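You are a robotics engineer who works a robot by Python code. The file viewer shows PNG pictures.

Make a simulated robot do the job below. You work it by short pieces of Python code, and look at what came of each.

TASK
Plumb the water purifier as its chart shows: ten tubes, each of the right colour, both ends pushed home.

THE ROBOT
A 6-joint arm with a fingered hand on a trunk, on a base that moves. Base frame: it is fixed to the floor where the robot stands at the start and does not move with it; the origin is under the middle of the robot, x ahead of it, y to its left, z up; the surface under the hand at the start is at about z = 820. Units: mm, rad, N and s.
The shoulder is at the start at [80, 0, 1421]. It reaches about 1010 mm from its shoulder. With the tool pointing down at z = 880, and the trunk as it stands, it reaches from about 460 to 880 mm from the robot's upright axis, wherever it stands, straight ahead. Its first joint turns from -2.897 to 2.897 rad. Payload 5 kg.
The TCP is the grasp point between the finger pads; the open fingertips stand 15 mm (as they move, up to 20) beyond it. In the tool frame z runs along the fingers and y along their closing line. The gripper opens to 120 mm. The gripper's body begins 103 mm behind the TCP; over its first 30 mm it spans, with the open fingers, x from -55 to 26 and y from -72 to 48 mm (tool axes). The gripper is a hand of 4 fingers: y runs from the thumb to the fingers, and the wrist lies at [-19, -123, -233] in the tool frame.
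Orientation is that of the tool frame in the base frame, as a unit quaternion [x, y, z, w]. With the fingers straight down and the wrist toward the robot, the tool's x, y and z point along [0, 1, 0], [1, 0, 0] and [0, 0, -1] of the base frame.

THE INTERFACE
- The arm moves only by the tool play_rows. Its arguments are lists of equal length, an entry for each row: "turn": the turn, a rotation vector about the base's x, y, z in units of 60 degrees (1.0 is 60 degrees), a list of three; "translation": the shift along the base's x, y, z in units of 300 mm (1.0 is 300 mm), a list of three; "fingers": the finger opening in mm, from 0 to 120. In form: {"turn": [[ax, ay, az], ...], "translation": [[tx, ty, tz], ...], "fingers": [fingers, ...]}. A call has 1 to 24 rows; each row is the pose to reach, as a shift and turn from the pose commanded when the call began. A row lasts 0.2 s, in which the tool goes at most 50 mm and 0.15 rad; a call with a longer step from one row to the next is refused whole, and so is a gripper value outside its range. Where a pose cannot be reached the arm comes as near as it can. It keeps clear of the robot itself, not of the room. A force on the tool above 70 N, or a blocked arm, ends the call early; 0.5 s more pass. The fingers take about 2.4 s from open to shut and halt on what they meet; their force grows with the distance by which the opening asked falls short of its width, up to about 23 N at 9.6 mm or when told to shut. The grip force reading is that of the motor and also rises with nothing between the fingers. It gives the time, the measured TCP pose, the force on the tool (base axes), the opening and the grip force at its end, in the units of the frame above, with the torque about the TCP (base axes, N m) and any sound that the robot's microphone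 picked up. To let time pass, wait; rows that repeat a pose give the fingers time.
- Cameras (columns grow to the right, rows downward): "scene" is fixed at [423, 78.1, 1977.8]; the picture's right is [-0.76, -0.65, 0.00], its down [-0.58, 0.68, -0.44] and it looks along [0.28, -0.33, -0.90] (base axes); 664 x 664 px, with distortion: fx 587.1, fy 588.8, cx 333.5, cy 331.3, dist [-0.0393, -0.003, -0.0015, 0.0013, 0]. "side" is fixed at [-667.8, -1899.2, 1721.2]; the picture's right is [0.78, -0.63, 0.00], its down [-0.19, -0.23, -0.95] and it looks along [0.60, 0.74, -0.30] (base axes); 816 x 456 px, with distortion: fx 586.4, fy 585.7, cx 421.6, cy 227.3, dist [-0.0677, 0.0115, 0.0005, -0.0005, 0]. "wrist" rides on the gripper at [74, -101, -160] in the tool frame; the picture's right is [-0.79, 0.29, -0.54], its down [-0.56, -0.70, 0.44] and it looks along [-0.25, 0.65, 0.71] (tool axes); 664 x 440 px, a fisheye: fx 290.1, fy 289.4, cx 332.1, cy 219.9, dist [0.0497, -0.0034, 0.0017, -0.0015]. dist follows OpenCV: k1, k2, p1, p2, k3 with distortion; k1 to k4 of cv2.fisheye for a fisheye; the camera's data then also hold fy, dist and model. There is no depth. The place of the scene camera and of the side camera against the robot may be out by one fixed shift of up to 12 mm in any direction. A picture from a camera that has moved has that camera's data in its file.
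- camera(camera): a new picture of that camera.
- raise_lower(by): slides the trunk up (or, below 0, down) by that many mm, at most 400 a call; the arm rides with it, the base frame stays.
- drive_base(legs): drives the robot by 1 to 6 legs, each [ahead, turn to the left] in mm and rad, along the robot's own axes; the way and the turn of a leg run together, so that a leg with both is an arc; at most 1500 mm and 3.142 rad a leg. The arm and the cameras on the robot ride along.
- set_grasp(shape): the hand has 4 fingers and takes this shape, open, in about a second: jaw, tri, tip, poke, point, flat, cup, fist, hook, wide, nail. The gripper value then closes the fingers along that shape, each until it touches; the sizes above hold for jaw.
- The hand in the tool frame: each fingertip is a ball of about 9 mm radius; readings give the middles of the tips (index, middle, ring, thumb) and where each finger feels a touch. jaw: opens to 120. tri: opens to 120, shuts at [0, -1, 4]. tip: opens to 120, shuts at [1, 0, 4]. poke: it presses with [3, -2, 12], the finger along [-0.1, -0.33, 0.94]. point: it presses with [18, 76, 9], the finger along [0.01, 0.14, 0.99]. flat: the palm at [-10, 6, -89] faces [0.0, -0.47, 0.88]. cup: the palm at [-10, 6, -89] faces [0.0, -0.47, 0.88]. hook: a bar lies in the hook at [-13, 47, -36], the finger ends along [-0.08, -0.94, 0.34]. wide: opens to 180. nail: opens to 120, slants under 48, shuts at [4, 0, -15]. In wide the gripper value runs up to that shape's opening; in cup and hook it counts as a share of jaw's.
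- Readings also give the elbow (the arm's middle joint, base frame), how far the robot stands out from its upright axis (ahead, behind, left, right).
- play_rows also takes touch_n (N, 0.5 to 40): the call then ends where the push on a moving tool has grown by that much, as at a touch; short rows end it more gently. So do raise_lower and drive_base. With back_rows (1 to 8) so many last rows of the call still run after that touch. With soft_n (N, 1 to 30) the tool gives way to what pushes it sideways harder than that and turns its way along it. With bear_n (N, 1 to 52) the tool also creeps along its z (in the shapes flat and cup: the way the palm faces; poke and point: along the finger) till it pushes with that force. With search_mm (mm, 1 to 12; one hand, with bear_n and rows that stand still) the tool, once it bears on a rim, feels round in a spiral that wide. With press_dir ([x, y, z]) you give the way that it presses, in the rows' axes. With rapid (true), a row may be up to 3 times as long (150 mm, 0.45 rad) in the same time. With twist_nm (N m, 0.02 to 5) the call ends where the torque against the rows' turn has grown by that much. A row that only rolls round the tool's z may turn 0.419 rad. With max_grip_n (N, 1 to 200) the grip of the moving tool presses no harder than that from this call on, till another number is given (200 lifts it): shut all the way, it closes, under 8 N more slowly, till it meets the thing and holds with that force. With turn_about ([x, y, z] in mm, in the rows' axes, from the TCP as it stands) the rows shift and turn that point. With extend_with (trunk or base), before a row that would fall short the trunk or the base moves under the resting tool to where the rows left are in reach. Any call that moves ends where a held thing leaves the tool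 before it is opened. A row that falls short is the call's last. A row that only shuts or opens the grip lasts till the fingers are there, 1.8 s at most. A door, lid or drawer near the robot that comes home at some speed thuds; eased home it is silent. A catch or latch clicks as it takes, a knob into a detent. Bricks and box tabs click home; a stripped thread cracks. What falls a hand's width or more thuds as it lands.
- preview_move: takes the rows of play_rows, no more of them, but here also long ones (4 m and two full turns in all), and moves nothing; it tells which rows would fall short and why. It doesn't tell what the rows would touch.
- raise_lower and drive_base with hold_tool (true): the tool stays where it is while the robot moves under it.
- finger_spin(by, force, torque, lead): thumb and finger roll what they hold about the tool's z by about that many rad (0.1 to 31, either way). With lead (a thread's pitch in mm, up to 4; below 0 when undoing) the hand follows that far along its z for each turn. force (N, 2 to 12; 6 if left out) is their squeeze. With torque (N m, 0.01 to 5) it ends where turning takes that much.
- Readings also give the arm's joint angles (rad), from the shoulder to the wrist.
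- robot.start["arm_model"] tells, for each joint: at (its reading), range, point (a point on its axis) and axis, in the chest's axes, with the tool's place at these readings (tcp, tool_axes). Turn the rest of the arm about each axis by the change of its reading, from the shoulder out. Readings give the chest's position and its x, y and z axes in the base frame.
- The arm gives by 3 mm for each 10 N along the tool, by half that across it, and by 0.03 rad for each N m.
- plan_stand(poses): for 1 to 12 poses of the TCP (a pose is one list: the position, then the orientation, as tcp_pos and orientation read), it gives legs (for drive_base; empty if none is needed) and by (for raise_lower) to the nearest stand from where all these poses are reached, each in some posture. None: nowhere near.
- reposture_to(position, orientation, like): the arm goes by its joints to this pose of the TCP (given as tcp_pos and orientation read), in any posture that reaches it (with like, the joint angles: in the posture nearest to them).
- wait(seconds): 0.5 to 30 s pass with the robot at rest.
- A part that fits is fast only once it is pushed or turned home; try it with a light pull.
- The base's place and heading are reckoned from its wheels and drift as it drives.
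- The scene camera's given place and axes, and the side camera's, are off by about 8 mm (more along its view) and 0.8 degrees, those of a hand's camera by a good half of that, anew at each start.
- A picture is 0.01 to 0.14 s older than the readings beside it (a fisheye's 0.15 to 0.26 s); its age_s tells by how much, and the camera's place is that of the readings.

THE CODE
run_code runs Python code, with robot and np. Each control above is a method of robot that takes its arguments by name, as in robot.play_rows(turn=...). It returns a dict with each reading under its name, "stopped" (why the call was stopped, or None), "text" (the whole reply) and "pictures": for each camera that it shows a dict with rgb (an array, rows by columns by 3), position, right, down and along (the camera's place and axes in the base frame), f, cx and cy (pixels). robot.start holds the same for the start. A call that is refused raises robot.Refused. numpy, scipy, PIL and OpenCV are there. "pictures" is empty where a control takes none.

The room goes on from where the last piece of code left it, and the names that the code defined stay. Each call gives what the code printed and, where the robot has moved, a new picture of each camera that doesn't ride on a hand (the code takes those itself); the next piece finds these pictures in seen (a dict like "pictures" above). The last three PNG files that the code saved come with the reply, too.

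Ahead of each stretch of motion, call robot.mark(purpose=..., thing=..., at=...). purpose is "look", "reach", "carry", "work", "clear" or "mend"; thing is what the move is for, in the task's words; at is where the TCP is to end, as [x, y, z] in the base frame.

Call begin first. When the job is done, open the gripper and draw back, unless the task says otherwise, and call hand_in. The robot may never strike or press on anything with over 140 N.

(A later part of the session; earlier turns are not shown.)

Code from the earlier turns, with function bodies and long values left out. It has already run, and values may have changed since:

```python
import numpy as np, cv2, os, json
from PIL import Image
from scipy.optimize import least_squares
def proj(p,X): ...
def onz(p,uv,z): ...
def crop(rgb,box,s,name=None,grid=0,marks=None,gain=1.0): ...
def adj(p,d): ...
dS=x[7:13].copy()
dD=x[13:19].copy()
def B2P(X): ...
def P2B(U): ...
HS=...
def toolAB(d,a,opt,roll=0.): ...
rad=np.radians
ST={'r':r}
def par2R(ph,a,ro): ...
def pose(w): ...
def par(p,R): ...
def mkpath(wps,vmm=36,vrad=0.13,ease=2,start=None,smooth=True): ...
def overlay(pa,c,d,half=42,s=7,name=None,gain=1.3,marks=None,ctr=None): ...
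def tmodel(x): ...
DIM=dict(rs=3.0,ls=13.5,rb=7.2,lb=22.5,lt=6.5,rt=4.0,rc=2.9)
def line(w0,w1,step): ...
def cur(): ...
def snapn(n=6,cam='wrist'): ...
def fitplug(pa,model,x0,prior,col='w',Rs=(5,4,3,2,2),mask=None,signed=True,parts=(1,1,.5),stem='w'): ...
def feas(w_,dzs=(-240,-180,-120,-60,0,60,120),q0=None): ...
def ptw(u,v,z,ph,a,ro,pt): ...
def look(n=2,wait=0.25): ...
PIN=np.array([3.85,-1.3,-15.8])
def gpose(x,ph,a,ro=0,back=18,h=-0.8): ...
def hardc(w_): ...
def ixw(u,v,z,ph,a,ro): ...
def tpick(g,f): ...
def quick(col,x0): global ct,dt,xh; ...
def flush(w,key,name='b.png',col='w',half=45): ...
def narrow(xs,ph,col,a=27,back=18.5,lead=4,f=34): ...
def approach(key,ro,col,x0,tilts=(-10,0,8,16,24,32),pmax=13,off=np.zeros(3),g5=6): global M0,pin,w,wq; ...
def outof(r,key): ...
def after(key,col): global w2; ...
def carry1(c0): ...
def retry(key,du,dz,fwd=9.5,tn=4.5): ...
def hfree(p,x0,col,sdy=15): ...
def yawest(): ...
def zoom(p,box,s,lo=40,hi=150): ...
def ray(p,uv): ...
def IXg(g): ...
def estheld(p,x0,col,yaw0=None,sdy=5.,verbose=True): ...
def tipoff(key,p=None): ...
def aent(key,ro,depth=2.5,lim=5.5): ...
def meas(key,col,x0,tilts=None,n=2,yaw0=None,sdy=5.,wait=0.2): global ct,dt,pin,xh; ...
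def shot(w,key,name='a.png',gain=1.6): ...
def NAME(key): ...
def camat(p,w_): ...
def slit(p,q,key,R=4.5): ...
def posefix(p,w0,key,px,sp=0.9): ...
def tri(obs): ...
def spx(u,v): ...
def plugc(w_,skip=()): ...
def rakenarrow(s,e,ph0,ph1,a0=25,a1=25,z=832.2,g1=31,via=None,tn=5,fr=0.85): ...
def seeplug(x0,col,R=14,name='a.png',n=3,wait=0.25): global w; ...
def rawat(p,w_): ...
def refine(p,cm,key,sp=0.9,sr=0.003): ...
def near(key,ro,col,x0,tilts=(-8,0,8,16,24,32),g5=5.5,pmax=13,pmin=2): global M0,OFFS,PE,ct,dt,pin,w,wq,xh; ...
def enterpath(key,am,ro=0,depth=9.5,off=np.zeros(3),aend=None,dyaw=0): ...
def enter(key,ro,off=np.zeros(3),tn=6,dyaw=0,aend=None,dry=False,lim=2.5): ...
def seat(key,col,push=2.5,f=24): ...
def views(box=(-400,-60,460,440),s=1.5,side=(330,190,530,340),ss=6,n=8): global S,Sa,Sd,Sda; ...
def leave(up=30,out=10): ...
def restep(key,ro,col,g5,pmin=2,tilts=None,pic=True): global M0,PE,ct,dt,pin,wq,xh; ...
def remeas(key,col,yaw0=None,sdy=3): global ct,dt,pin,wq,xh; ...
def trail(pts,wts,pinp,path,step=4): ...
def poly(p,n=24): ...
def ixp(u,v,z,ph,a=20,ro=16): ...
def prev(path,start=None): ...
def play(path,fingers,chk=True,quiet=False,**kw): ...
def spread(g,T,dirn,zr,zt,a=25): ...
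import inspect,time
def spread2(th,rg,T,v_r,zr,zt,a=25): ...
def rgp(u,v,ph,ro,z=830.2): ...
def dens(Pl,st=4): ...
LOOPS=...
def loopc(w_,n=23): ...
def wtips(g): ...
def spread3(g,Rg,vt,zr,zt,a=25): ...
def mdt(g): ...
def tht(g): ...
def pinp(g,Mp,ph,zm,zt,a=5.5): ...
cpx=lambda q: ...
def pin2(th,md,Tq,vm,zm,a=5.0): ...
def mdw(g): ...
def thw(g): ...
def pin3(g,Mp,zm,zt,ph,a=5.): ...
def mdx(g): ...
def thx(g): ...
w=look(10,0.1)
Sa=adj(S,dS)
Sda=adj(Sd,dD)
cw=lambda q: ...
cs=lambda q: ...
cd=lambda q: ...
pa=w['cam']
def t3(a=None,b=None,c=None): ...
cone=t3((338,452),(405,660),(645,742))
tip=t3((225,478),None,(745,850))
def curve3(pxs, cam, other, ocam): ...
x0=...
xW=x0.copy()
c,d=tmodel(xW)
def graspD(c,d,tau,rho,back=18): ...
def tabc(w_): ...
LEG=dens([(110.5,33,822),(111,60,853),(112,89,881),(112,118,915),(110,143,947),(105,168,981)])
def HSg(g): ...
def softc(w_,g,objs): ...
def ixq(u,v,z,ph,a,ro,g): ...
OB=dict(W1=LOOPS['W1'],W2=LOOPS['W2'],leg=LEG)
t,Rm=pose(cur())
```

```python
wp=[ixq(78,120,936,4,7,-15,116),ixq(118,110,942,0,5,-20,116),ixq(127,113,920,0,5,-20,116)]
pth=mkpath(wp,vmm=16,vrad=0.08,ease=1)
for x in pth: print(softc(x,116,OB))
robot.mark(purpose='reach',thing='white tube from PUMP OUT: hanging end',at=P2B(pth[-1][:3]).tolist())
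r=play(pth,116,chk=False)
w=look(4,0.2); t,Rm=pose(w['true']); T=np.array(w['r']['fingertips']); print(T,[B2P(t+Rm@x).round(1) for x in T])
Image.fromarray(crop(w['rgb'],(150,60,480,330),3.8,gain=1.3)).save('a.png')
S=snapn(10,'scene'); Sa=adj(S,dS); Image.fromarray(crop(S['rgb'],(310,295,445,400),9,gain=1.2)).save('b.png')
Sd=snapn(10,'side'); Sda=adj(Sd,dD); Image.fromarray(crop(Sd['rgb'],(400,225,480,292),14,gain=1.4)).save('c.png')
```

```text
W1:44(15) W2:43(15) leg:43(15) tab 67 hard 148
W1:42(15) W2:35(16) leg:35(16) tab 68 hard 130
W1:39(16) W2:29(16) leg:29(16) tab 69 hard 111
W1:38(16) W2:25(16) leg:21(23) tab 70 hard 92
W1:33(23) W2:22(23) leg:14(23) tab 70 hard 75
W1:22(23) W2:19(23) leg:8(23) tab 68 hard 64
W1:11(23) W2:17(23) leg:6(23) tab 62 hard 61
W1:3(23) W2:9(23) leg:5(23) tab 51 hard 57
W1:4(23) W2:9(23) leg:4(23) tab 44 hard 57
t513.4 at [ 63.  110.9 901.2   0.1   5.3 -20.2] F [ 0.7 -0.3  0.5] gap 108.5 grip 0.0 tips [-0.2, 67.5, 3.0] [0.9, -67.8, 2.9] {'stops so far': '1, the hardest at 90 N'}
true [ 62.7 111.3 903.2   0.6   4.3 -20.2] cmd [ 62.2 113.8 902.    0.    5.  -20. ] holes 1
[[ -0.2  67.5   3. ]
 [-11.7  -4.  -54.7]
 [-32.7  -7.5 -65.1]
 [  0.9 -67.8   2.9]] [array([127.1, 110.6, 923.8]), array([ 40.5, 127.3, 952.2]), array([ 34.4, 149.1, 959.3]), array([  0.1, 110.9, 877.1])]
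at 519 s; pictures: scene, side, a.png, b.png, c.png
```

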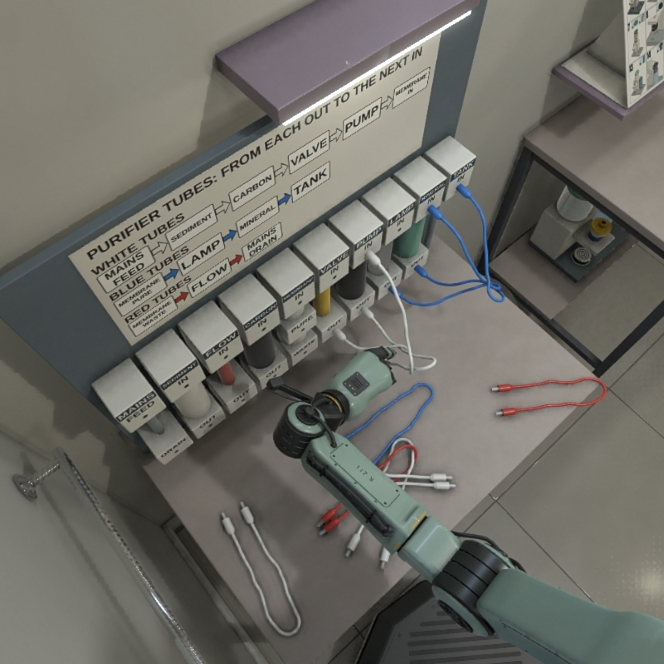

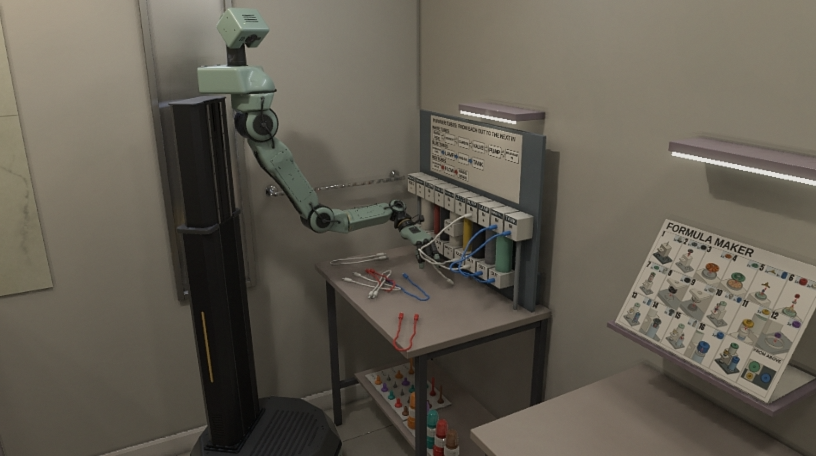

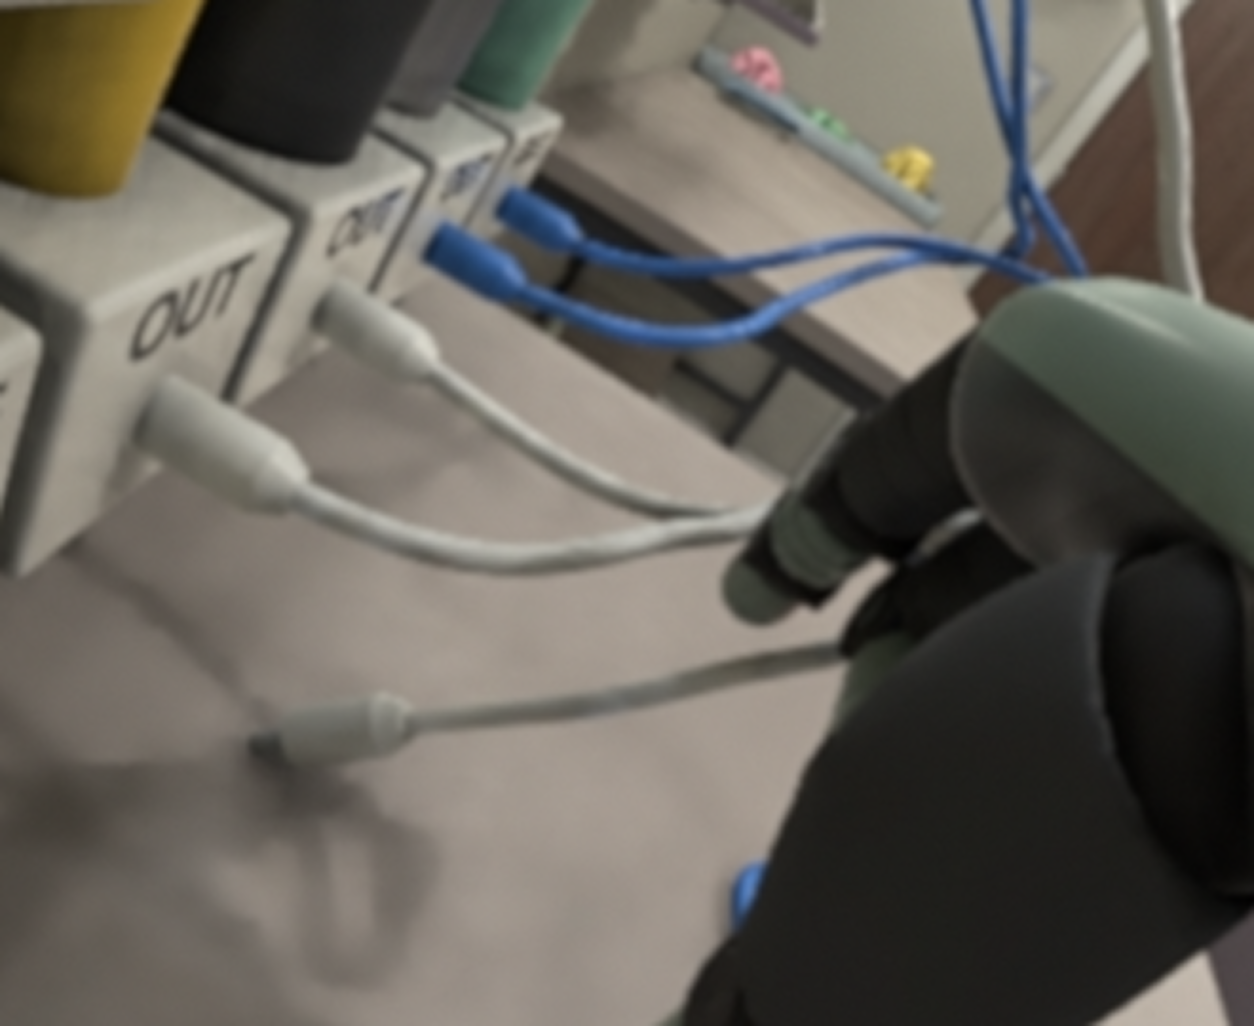

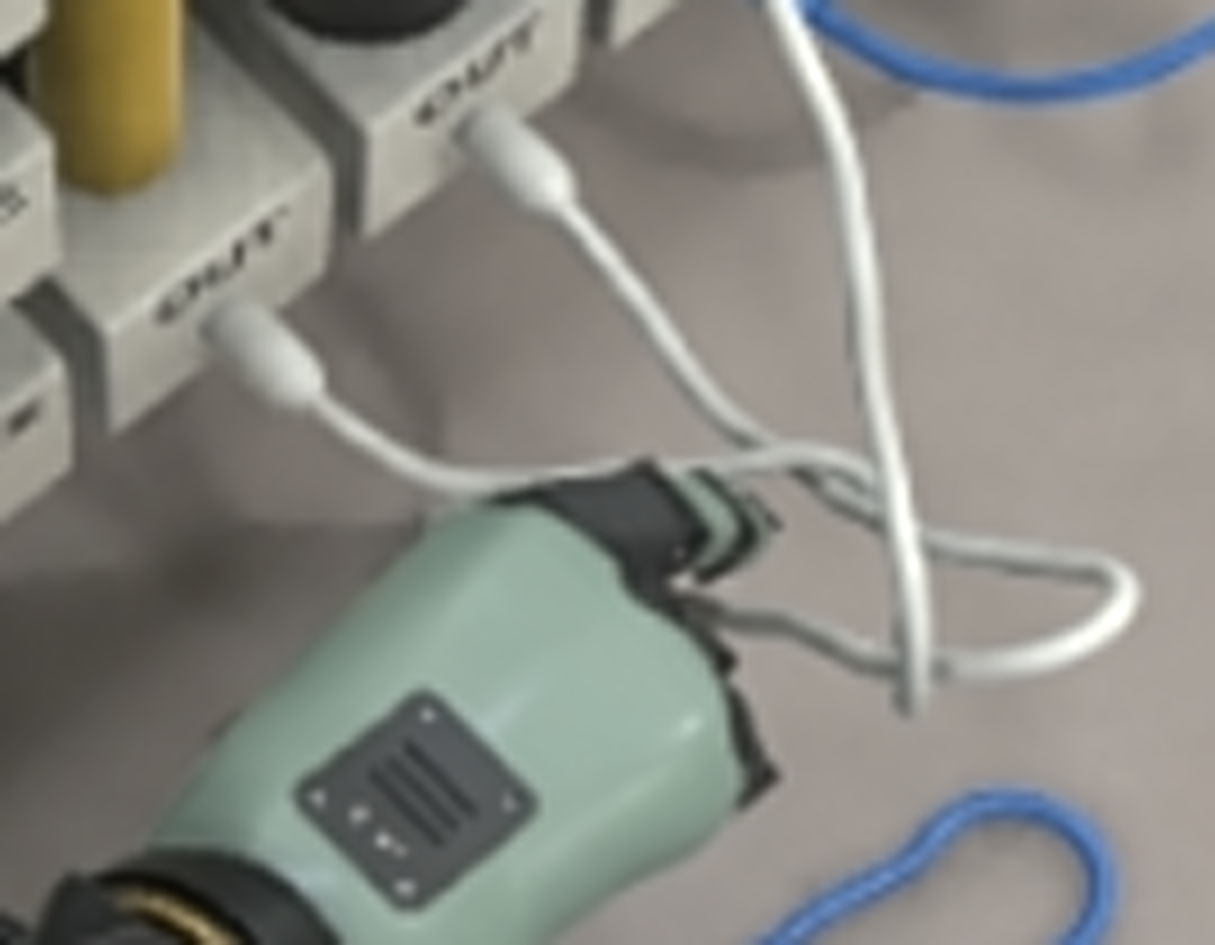

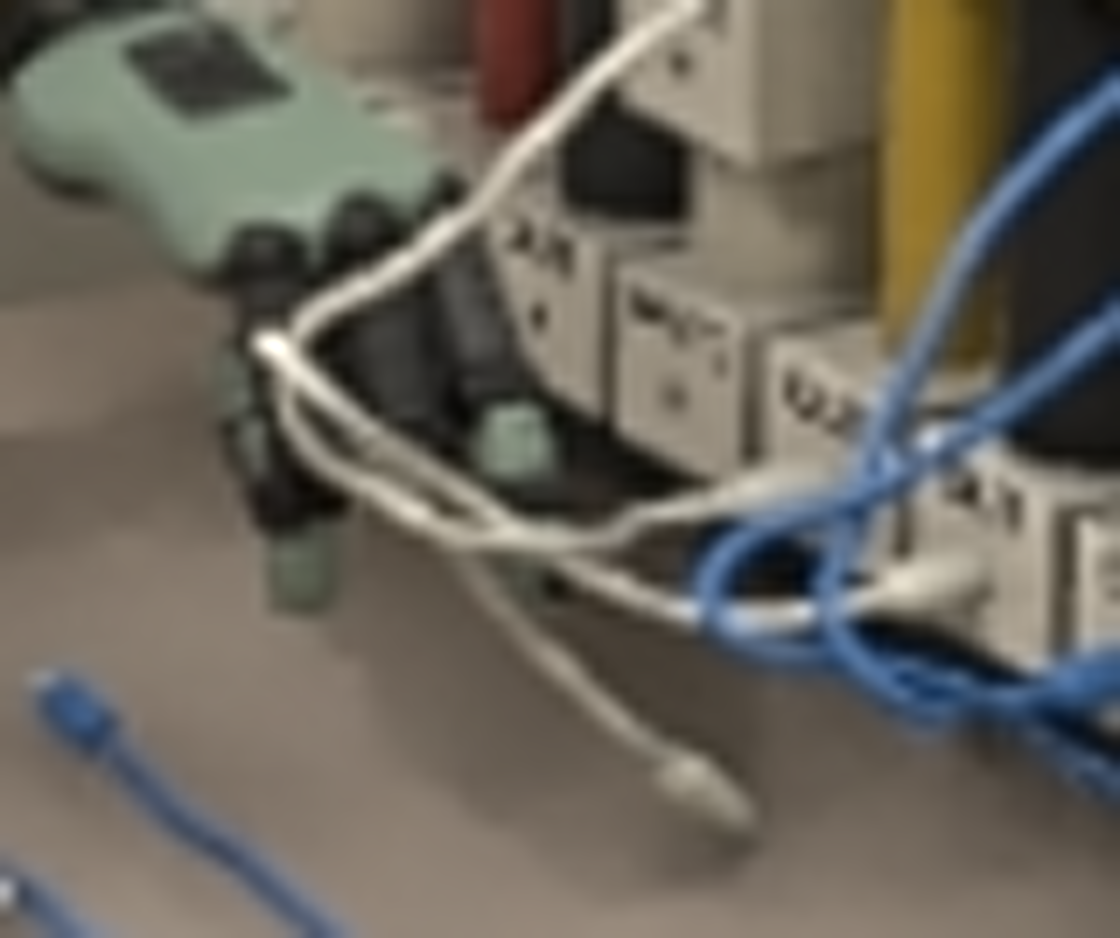

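```python
pa=w['cam']; cw=lambda q:(np.array(q,float)+.5)/3.8-.5+[150,60]; cs=lambda q:(np.array(q,float)+.5)/9-.5+[310,295]; cd=lambda q:(np.array(q,float)+.5)/14-.5+[400,225]
print(t3((255,745),None,(755,835)).round(1),t3((412,722),None,(655,762)).round(1))
print(curve3(cw([(412,722),(520,712),(640,695),(740,668),(835,650)]),pa,cd([(655,762),(600,715),(530,645),(465,570),(400,500),(340,420)]),Sda))
print(curve3(cs([(720,612),(780,622),(860,662),(940,668)]),Sa,cd([(655,762),(600,715),(530,645),(465,570),(400,500),(340,420),(290,370)]),Sda))
```

```text
[110.1  32.8 823.1] [111.7  64.2 853. ]
[[112.  64. 853.   2.]
 [116.  83. 869.   0.]
 [115. 102. 891.   0.]
 [120. 116. 907.   0.]
 [120. 130. 923.   0.]]
[[115. 120. 913.   0.]
 [116. 135. 930.   0.]
 [109. 162. 968.   0.]
 [113. 177. 985.   0.]]
at 519 s; pictures: none, as the robot has not moved
```

```python
ST['cmd']=w['true'].copy()
p1=line(cur(),ixq(131,113,895,0,4,-20,116),7)
wp=[ixq(128,112,889,0,3,-19,116),ixq(88,108,876,6,-5,-11,110),ixq(58,94,856,18,-12,-6,96)]
p2=mkpath(wp,start=p1[-1],vmm=10,vrad=0.06,ease=1); pth=np.r_[p1,p2]
fs=[116.]*(len(pth)-5)+[112.,108.,104.,100.,96.]
for x,f in zip(pth[3:],fs[3:]): t,Rm=pose(x); print(B2P(t+Rm@np.array([0,9+f/2,4])).round(0),softc(x,f,dict(W1=LOOPS['W1'])))
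robot.mark(purpose='work',thing='white tube from PUMP OUT: swing the free end out',at=P2B(pth[-1][:3]).tolist())
r=play(pth,fs,chk=False)
w=look(4,0.2); t,Rm=pose(w['true']); T=np.array(w['r']['fingertips']); print(T,[B2P(t+Rm@x).round(1) for x in T])
Image.fromarray(crop(w['rgb'],(150,60,480,330),3.8,gain=1.3)).save('a.png')
S=snapn(10,'scene'); Sa=adj(S,dS); Image.fromarray(crop(S['rgb'],(290,295,445,420),8,gain=1.2)).save('b.png')
Sd=snapn(10,'side'); Sda=adj(Sd,dD); Image.fromarray(crop(Sd['rgb'],(400,225,480,292),14,gain=1.4)).save('c.png')
```

```text
[131. 113. 896.] W1:3(16) tab 19 hard 53
[127. 113. 893.] W1:5(16) tab 18 hard 51
[119. 111. 888.] W1:10(16) tab 17 hard 49
[111. 110. 885.] W1:14(16) tab 18 hard 50
[102. 109. 881.] W1:17(15) tab 19 hard 51
[ 95. 106. 877.] W1:18(15) tab 19 hard 53
[ 86. 103. 873.] W1:19(15) tab 19 hard 57
[ 78. 101. 868.] W1:19(15) tab 18 hard 60
[ 70.  98. 864.] W1:21(15) tab 17 hard 60
[ 62.  95. 860.] W1:24(15) tab 15 hard 60
[ 58.  94. 857.] W1:26(15) tab 14 hard 61
t521.9 at [  3.  110.9 854.   17.2 -11.4  -6. ] F [0.4 0.2 0.6] gap 102.1 grip 7.6 tips [-0.4, 55.4, 6.4] [-0.2, -57.8, 3.9] {'stops so far': '1, the hardest at 90 N'}
true [  1.2 112.6 854.5  17.5 -11.2  -5.6] cmd [  3.3 110.9 855.3  18.  -12.   -6. ] holes 2
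[[ -0.4  55.4   6.4]
 [-11.7  -4.  -54.7]
 [-32.9  -8.5 -65.7]
 [ -0.2 -57.8   3.9]] [array([ 54.8,  97.3, 853.7]), array([ -7.6, 116.2, 909.8]), array([ -7.6, 135.8, 924.2]), array([-53. , 130.7, 845.1])]
at 523 s; pictures: scene, side, a.png, b.png, c.png
```

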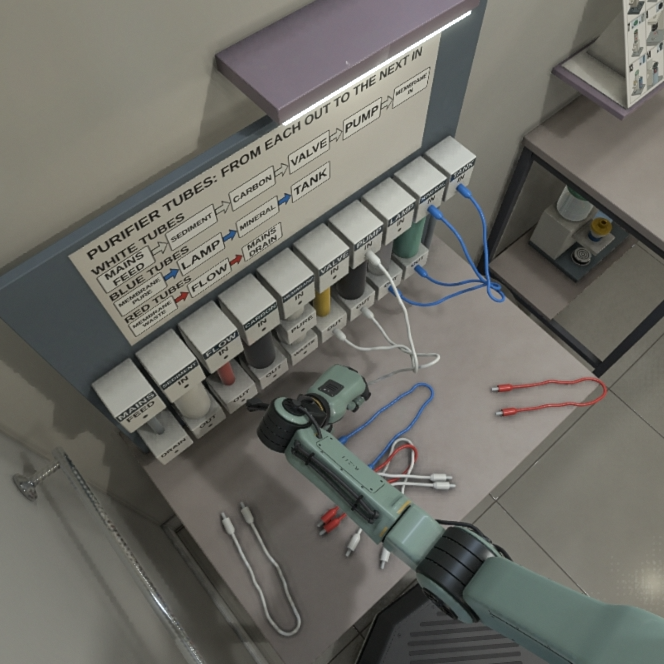

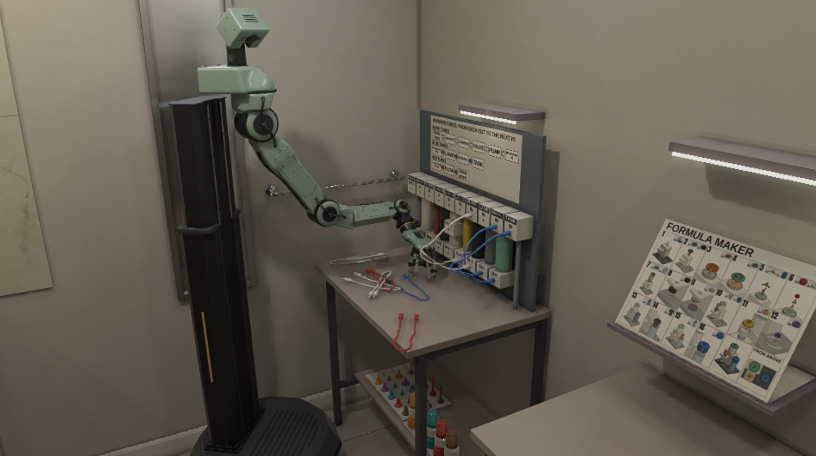

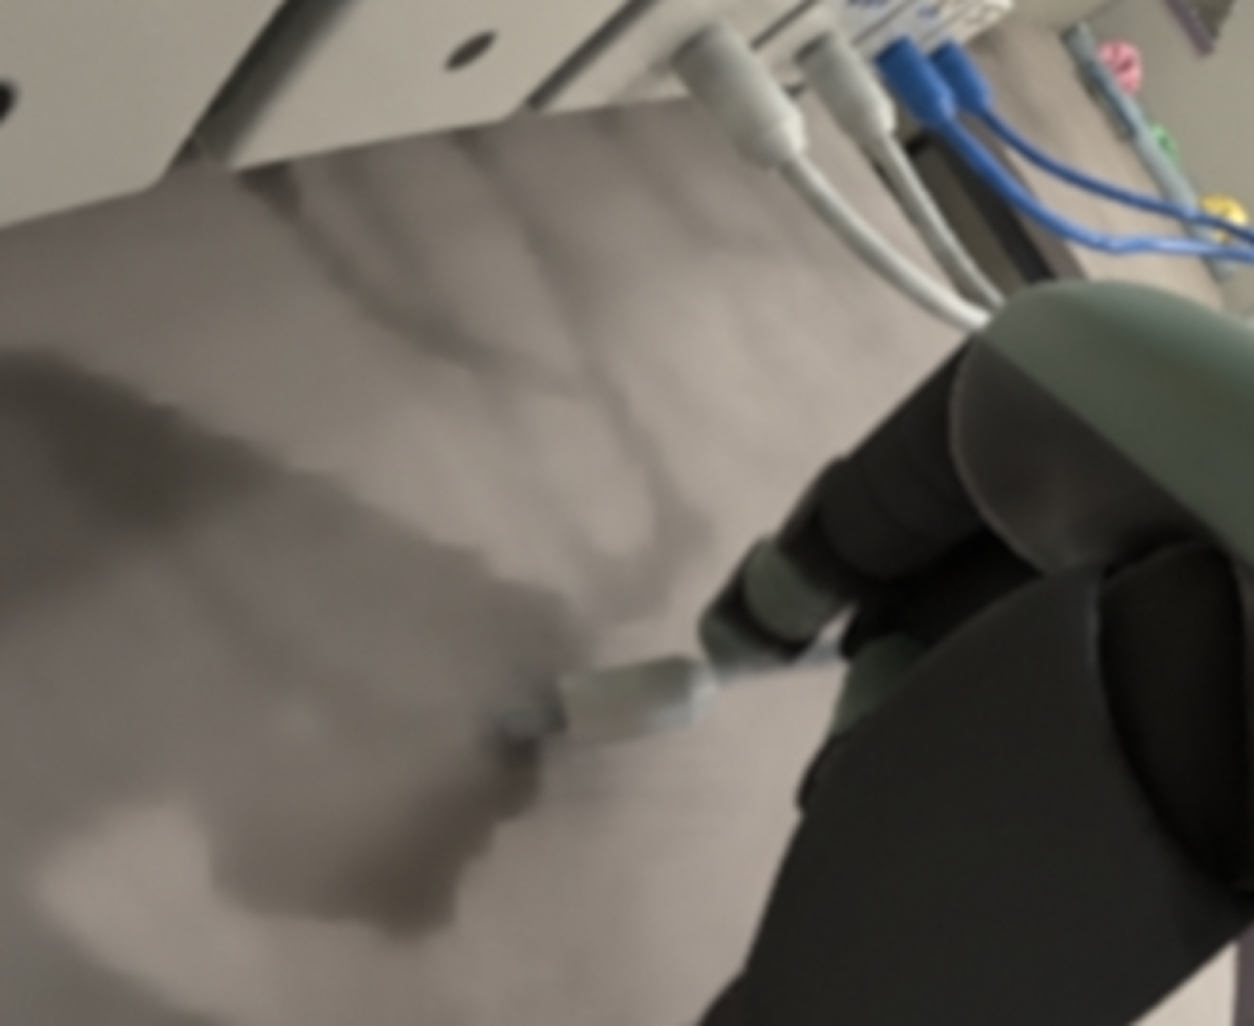

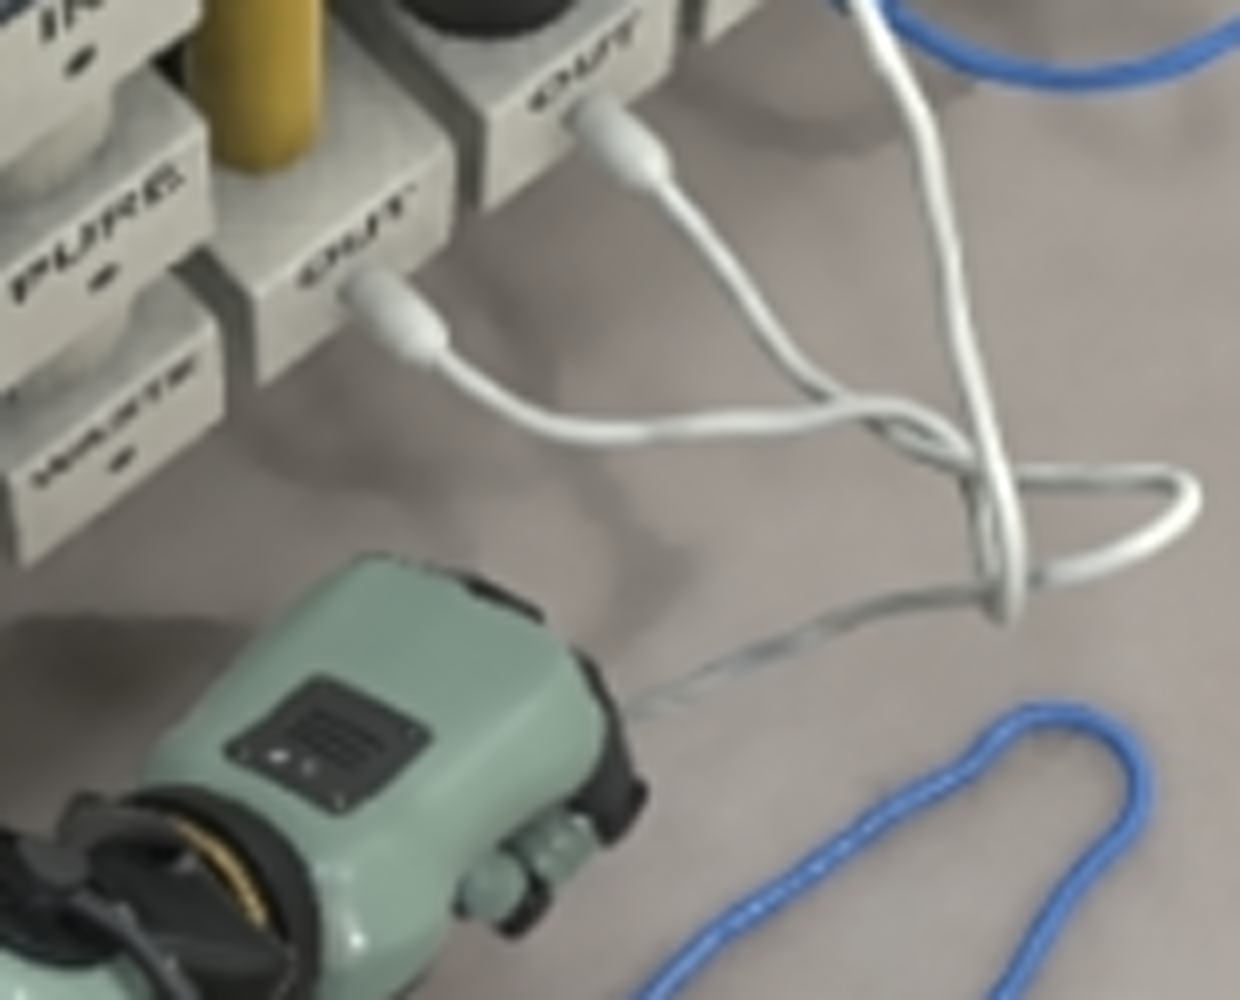

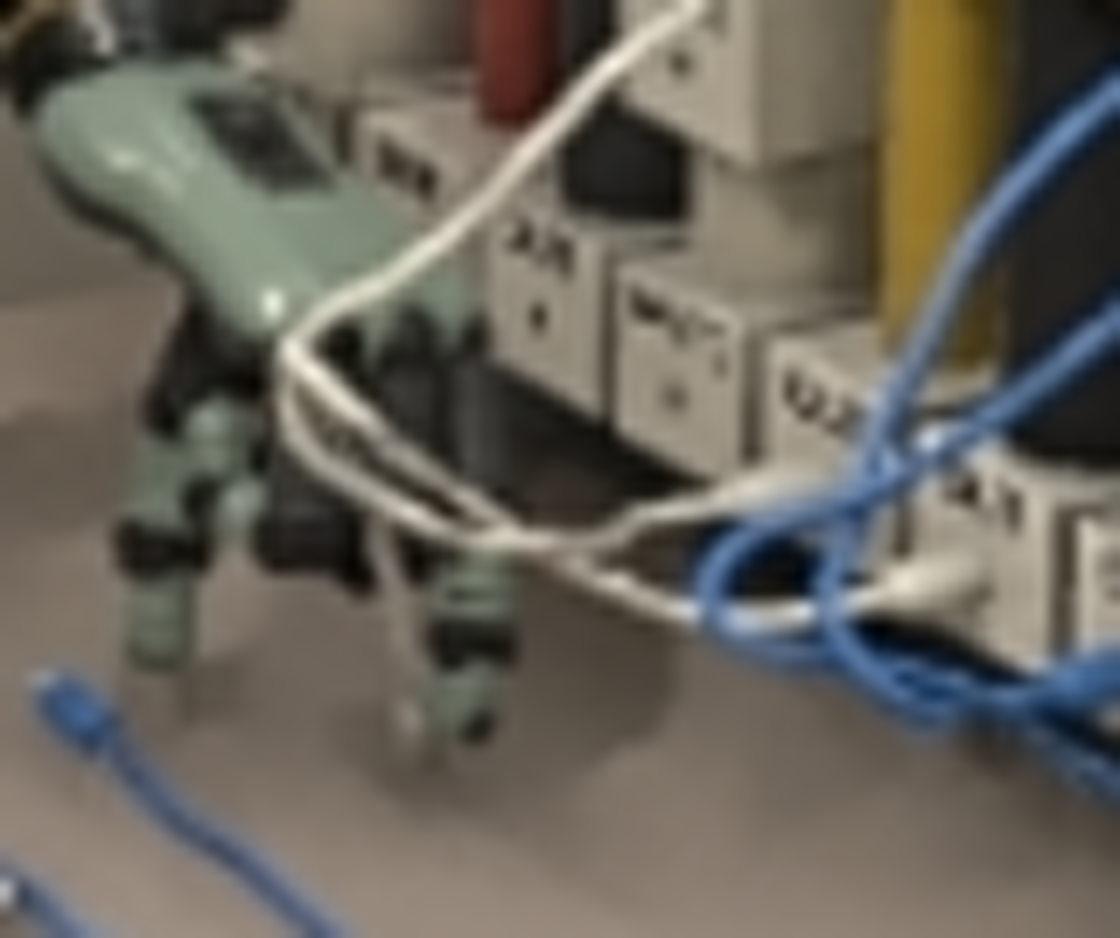

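```python
w=look(8,0.05); pa=w['cam']
tipW=B2P(onz(pa,cw((503,722)),823))[0]; print('tip',tipW.round(1)); print('cone',t3((718,684),None,(410,705)).round(1),'tip3',t3((503,722),None,(428,760)).round(1))
print(curve3(cw([(718,684),(770,668),(835,652)]),pa,cd([(420,730),(410,705),(412,650),(390,570),(372,510)]),Sda))
```

```text
true [  1.3 112.7 854.5  17.5 -11.2  -5.6] cmd [  3.3 110.9 855.3  18.  -12.   -6. ] holes 2
tip [ 14.5  81.5 823. ]
cone [ 41.3 101.2 851.2] tip3 [ 16.5  81.3 821.2]
[[ 41. 101. 851.   0.]
 [ 48. 105. 859.   0.]
 [ 11.  96. 897.   0.]]
at 523 s; pictures: none, as the robot has not moved
```

```python
ST['cmd']=w['true'].copy()
xW=np.array([23,87.7,831.9,53.7,-40.]); g=gpose(xW,47,-10)
c,d=tmodel(xW); Rg=par2R(47,-10,0); ixF=B2P(c-18*d+17*Rg[:,1]); print(ixF.round(1))
i0=np.array([54.8,97.3,853.7]); gl=[91,85,79,73,67,62,57.5,53,48.5,44,39,34,30,30,30,30]; pth=[]
for i,g_ in enumerate(gl):
    k=min(1,(i+1)/11); s_=np.clip((i-6)/8,0,1); q=i0+(ixF-i0)*(0.15*k+0.85*s_)
    pth.append(ixq(*q,17.5+29.5*k,-11.2+1.2*k,-5.6*(1-k),g_))
print([softc(x,f,dict(W1=LOOPS['W1'])) for x,f in list(zip(pth,gl))[::3]])
robot.mark(purpose='reach',thing='white tube from PUMP OUT: free plug',at=P2B(pth[-1][:3]).tolist())
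r=play(pth,[float(x) for x in gl],chk=False)
w=look(5,0.25); pa=w['cam']; t,Rm=pose(w['true']); T=np.array(w['r']['fingertips']); print(T,[B2P(t+Rm@x).round(1) for x in T])
Image.fromarray(crop(w['rgb'],(250,200,390,320),8,gain=1.8)).save('a.png')
Sd=snapn(10,'side'); Sda=adj(Sd,dD); Image.fromarray(crop(Sd['rgb'],(400,225,480,292),14,gain=1.4)).save('c.png')
```

```text
g [ 40.2  99.7 828.   47.  -10.    0. ] in-hand tilt 30.2 yaw -5.1
[ 45.7  83.4 843.5]
['W1:29(15) tab 14 hard 71', 'W1:24(15) tab 18 hard 75', 'W1:24(15) tab 21 hard 75', 'W1:30(15) tab 19 hard 70', 'W1:24(10) tab 16 hard 61', 'W1:24(10) tab 14 hard 58']
t526.3 at [ 34.8 103.7 829.3  46.6  -9.9  -0.5] F [-0.1  0.8  0.6] gap 30.6 grip 0.2 tips [3.4, 25.0, -13.7] [3.9, -25.3, -16.6] {'stops so far': '1, the hardest at 90 N'}
true [ 33.9 104.7 828.8  46.5 -10.1  -0.7] cmd [ 33.7 105.1 829.5  47.  -10.   -0. ] holes 2
[[  3.4  25.  -13.7]
 [-11.8  -5.1 -56.2]
 [-33.8  -8.9 -64.5]
 [  3.9 -25.3 -16.6]] [array([ 46.9,  82.7, 842. ]), array([ 31.2, 110.1, 886.1]), array([ 43.1, 126.9, 898.1]), array([ 11.5, 118.5, 844.1])]
at 526 s; pictures: scene, side, a.png, c.png
```

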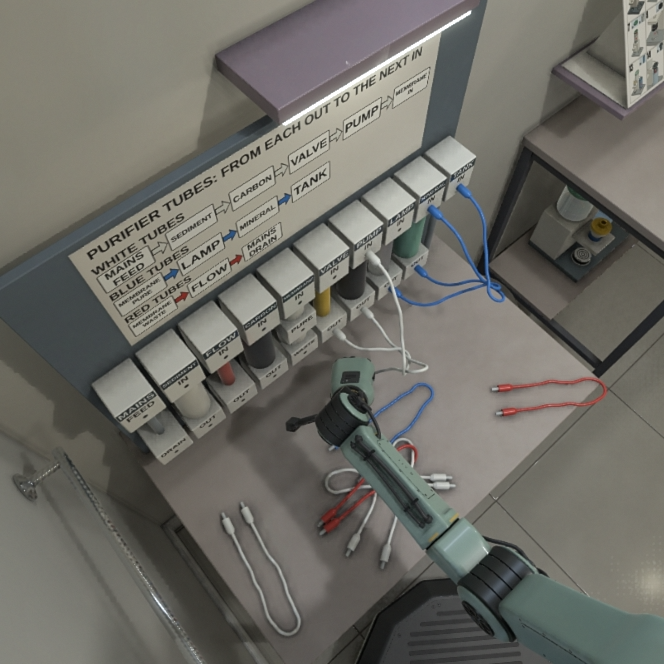

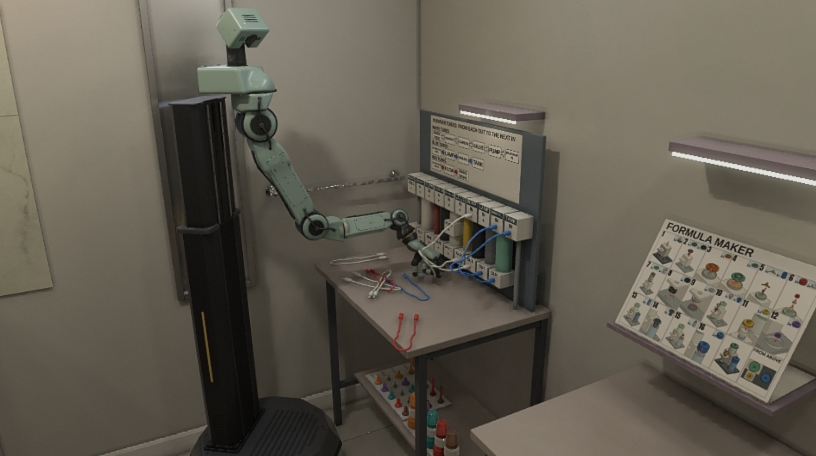

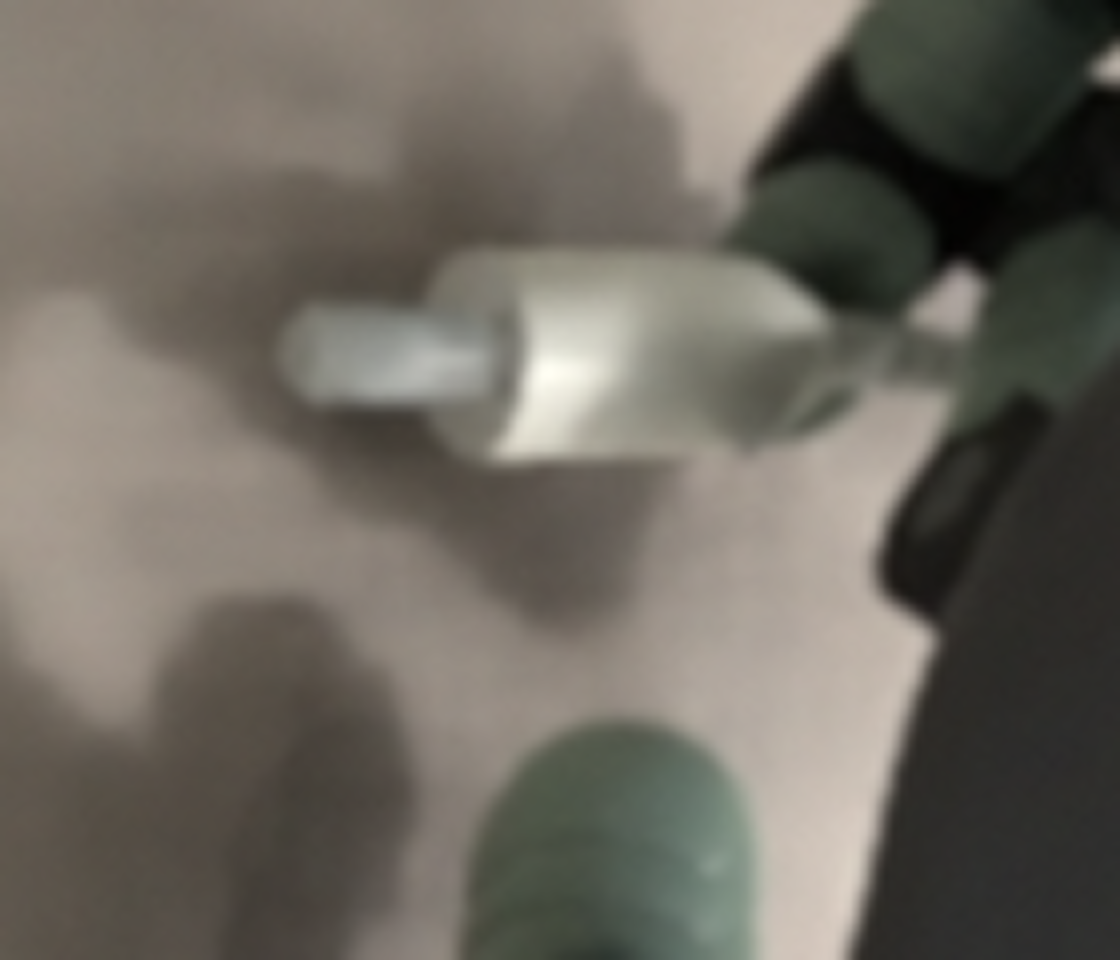

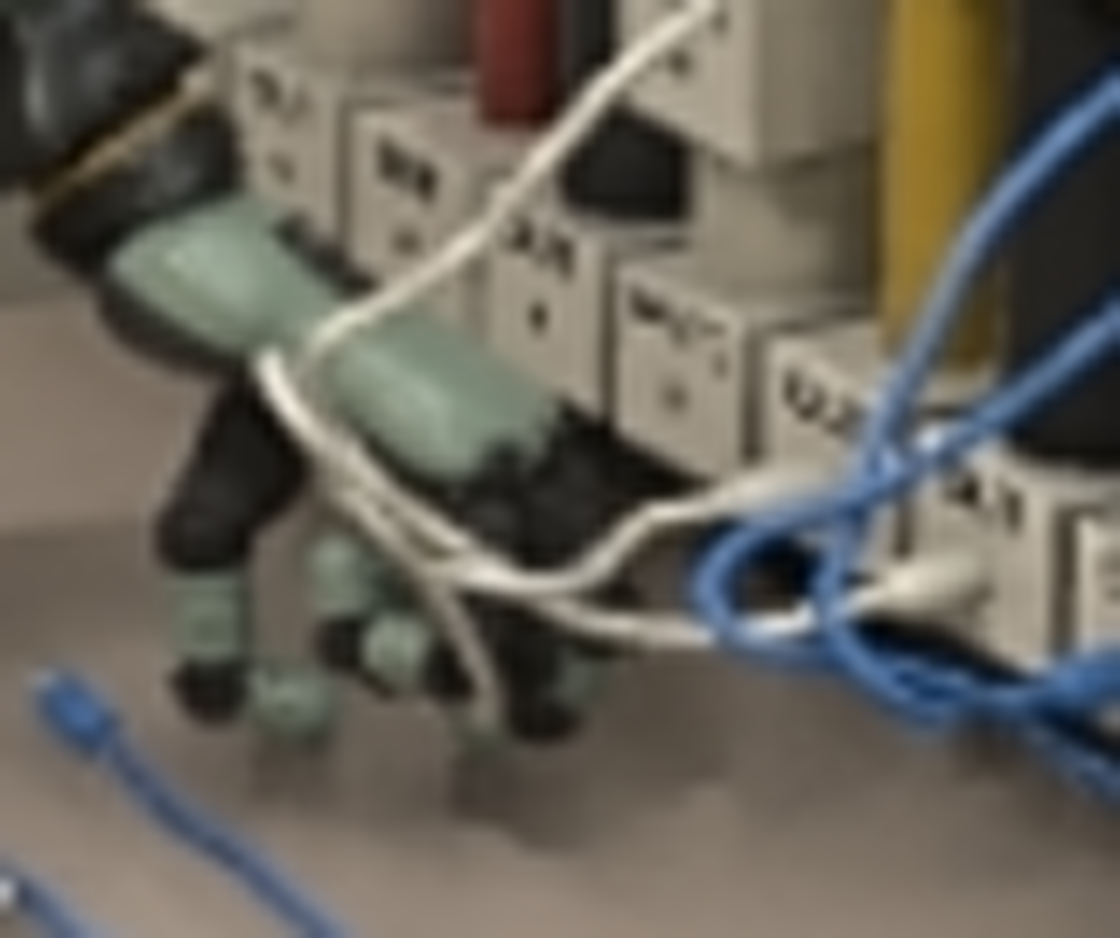

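```python
w=look(8,0.05); pa=w['cam']; t,Rm=pose(w['true'])
c8=lambda q:(np.array(q,float)+.5)/8-.5+[250,200]
def tmod(x):
    dl=np.array([np.cos(rad(x[3]))*np.cos(rad(x[4])),np.sin(rad(x[4])),np.sin(rad(x[3]))*np.cos(rad(x[4]))]); return t+Rm@x[:3],Rm@dl
res=[]
for dist in (150,165,180):
    cs_=pa['position']+dist*ray(pa,c8((478,355)))[0]
    for tl in (-15,0,15):
        f=lambda e:(proj(pa,np.array([cs_+13.8*tmod(np.r_[0,0,0,tl,e[0]])[1],cs_-29*tmod(np.r_[0,0,0,tl,e[0]])[1]]))-c8([(295,355),(835,345)]))[:,1]
        yw=least_squares(f,[0]).x[0]; x0=np.r_[Rm.T@(cs_-t),tl,yw]
        x,inf=fitplug(pa,tmod,x0,lambda x:(x-x0)/np.array([20,20,20,30,30]),col='g',stem='g',Rs=(5,4,3,2,2),parts=(1,1,.6)); res.append((x,inf)); print(x.round(1),inf['rms'],inf['W'],inf['sd'].round(1))
x,inf=max(res,key=lambda a:a[1]['W']/(1+a[1]['rms']**2)); overlay(pa,*tmod(x),name='a.png',half=55,s=8,gain=1.8)
c,d=tmod(x); print(B2P(c).round(1),B2P(c+13.8*d).round(1),B2P(c-29*d).round(1))
print([((proj(Sda,q)[0]-[400,225]+.5)*14).round(0) for q in (c+13.8*d,c,c-29*d)])
```

```text
true [ 33.9 104.7 828.7  46.5 -10.1  -0.7] cmd [ 33.7 105.1 829.5  47.  -10.   -0. ] holes 2
[ 34.9 -12.7 -43.1  -3.9 -36.9] 0.73 66.0 [0.7 1.7 2.6 3.1 0.9]
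[ 34.6 -12.1 -42.4  -1.8 -36.7] 0.74 67.0 [0.7 1.8 2.7 3.2 1. ]
[ 34.6 -12.  -42.2  -1.6 -36.7] 0.74 67.0 [0.7 1.8 2.7 3.2 1. ]
[ 34.7 -12.3 -42.5  -3.4 -36.7] 0.73 67.0 [0.7 1.7 2.6 3.1 0.9]
[ 34.5 -11.9 -41.9  -2.1 -36.6] 0.74 67.0 [0.7 1.8 2.6 3.2 1. ]
[ 34.4 -11.6 -41.5  -1.2 -36.4] 0.73 67.0 [0.7 1.8 2.7 3.3 1. ]
[ 34.5 -11.8 -41.6  -3.  -36.5] 0.72 66.0 [0.7 1.7 2.6 3.1 1. ]
[ 34.4 -11.5 -41.2  -1.8 -36.3] 0.73 68.0 [0.7 1.7 2.6 3.2 1. ]
[ 34.2 -11.1 -40.7  -0.7 -36.1] 0.72 68.0 [0.7 1.7 2.6 3.2 1. ]
[ -3.6  84.9 862.7] [-17.2  83.3 860.8] [ 24.9  88.5 866.8]
[array([361., 593.]), array([380., 603.]), array([420., 625.])]
at 526 s; pictures: a.png
```

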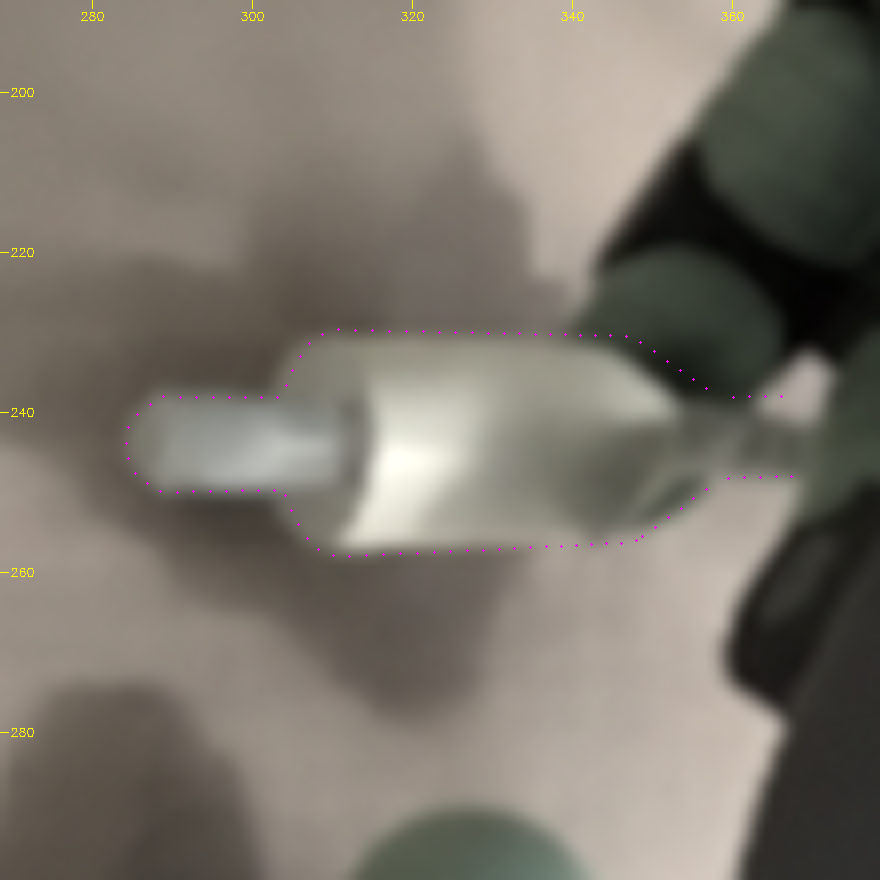

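```python
Sd=snapn(30,'side'); Sda=adj(Sd,dD); S=snapn(20,'scene'); Sa=adj(S,dS)
im=crop(Sd['rgb'],(405,250,450,290),24,gain=1.7).copy()
for q in [t+Rm@x_ for x_ in T]+[c+13.8*d,c,c-29*d]:
    p_=((proj(Sda,q)[0]-[405,250]+.5)*24).round(0).astype(int); cv2.circle(im,tuple(p_.tolist()),4,(255,0,255),-1)
Image.fromarray(im).save('c.png')
Image.fromarray(crop(S['rgb'],(320,325,440,405),10,gain=1.3)).save('b.png')
Image.fromarray(crop(w['rgb'],(240,130,460,330),5,gain=2.4)).save('a.png')
print(w['r'].get('touch'),w['r']['wrist_force'])
```

```text
None [-0.8, 0.2, 0.6]
at 526 s; pictures: c.png, b.png, a.png
```

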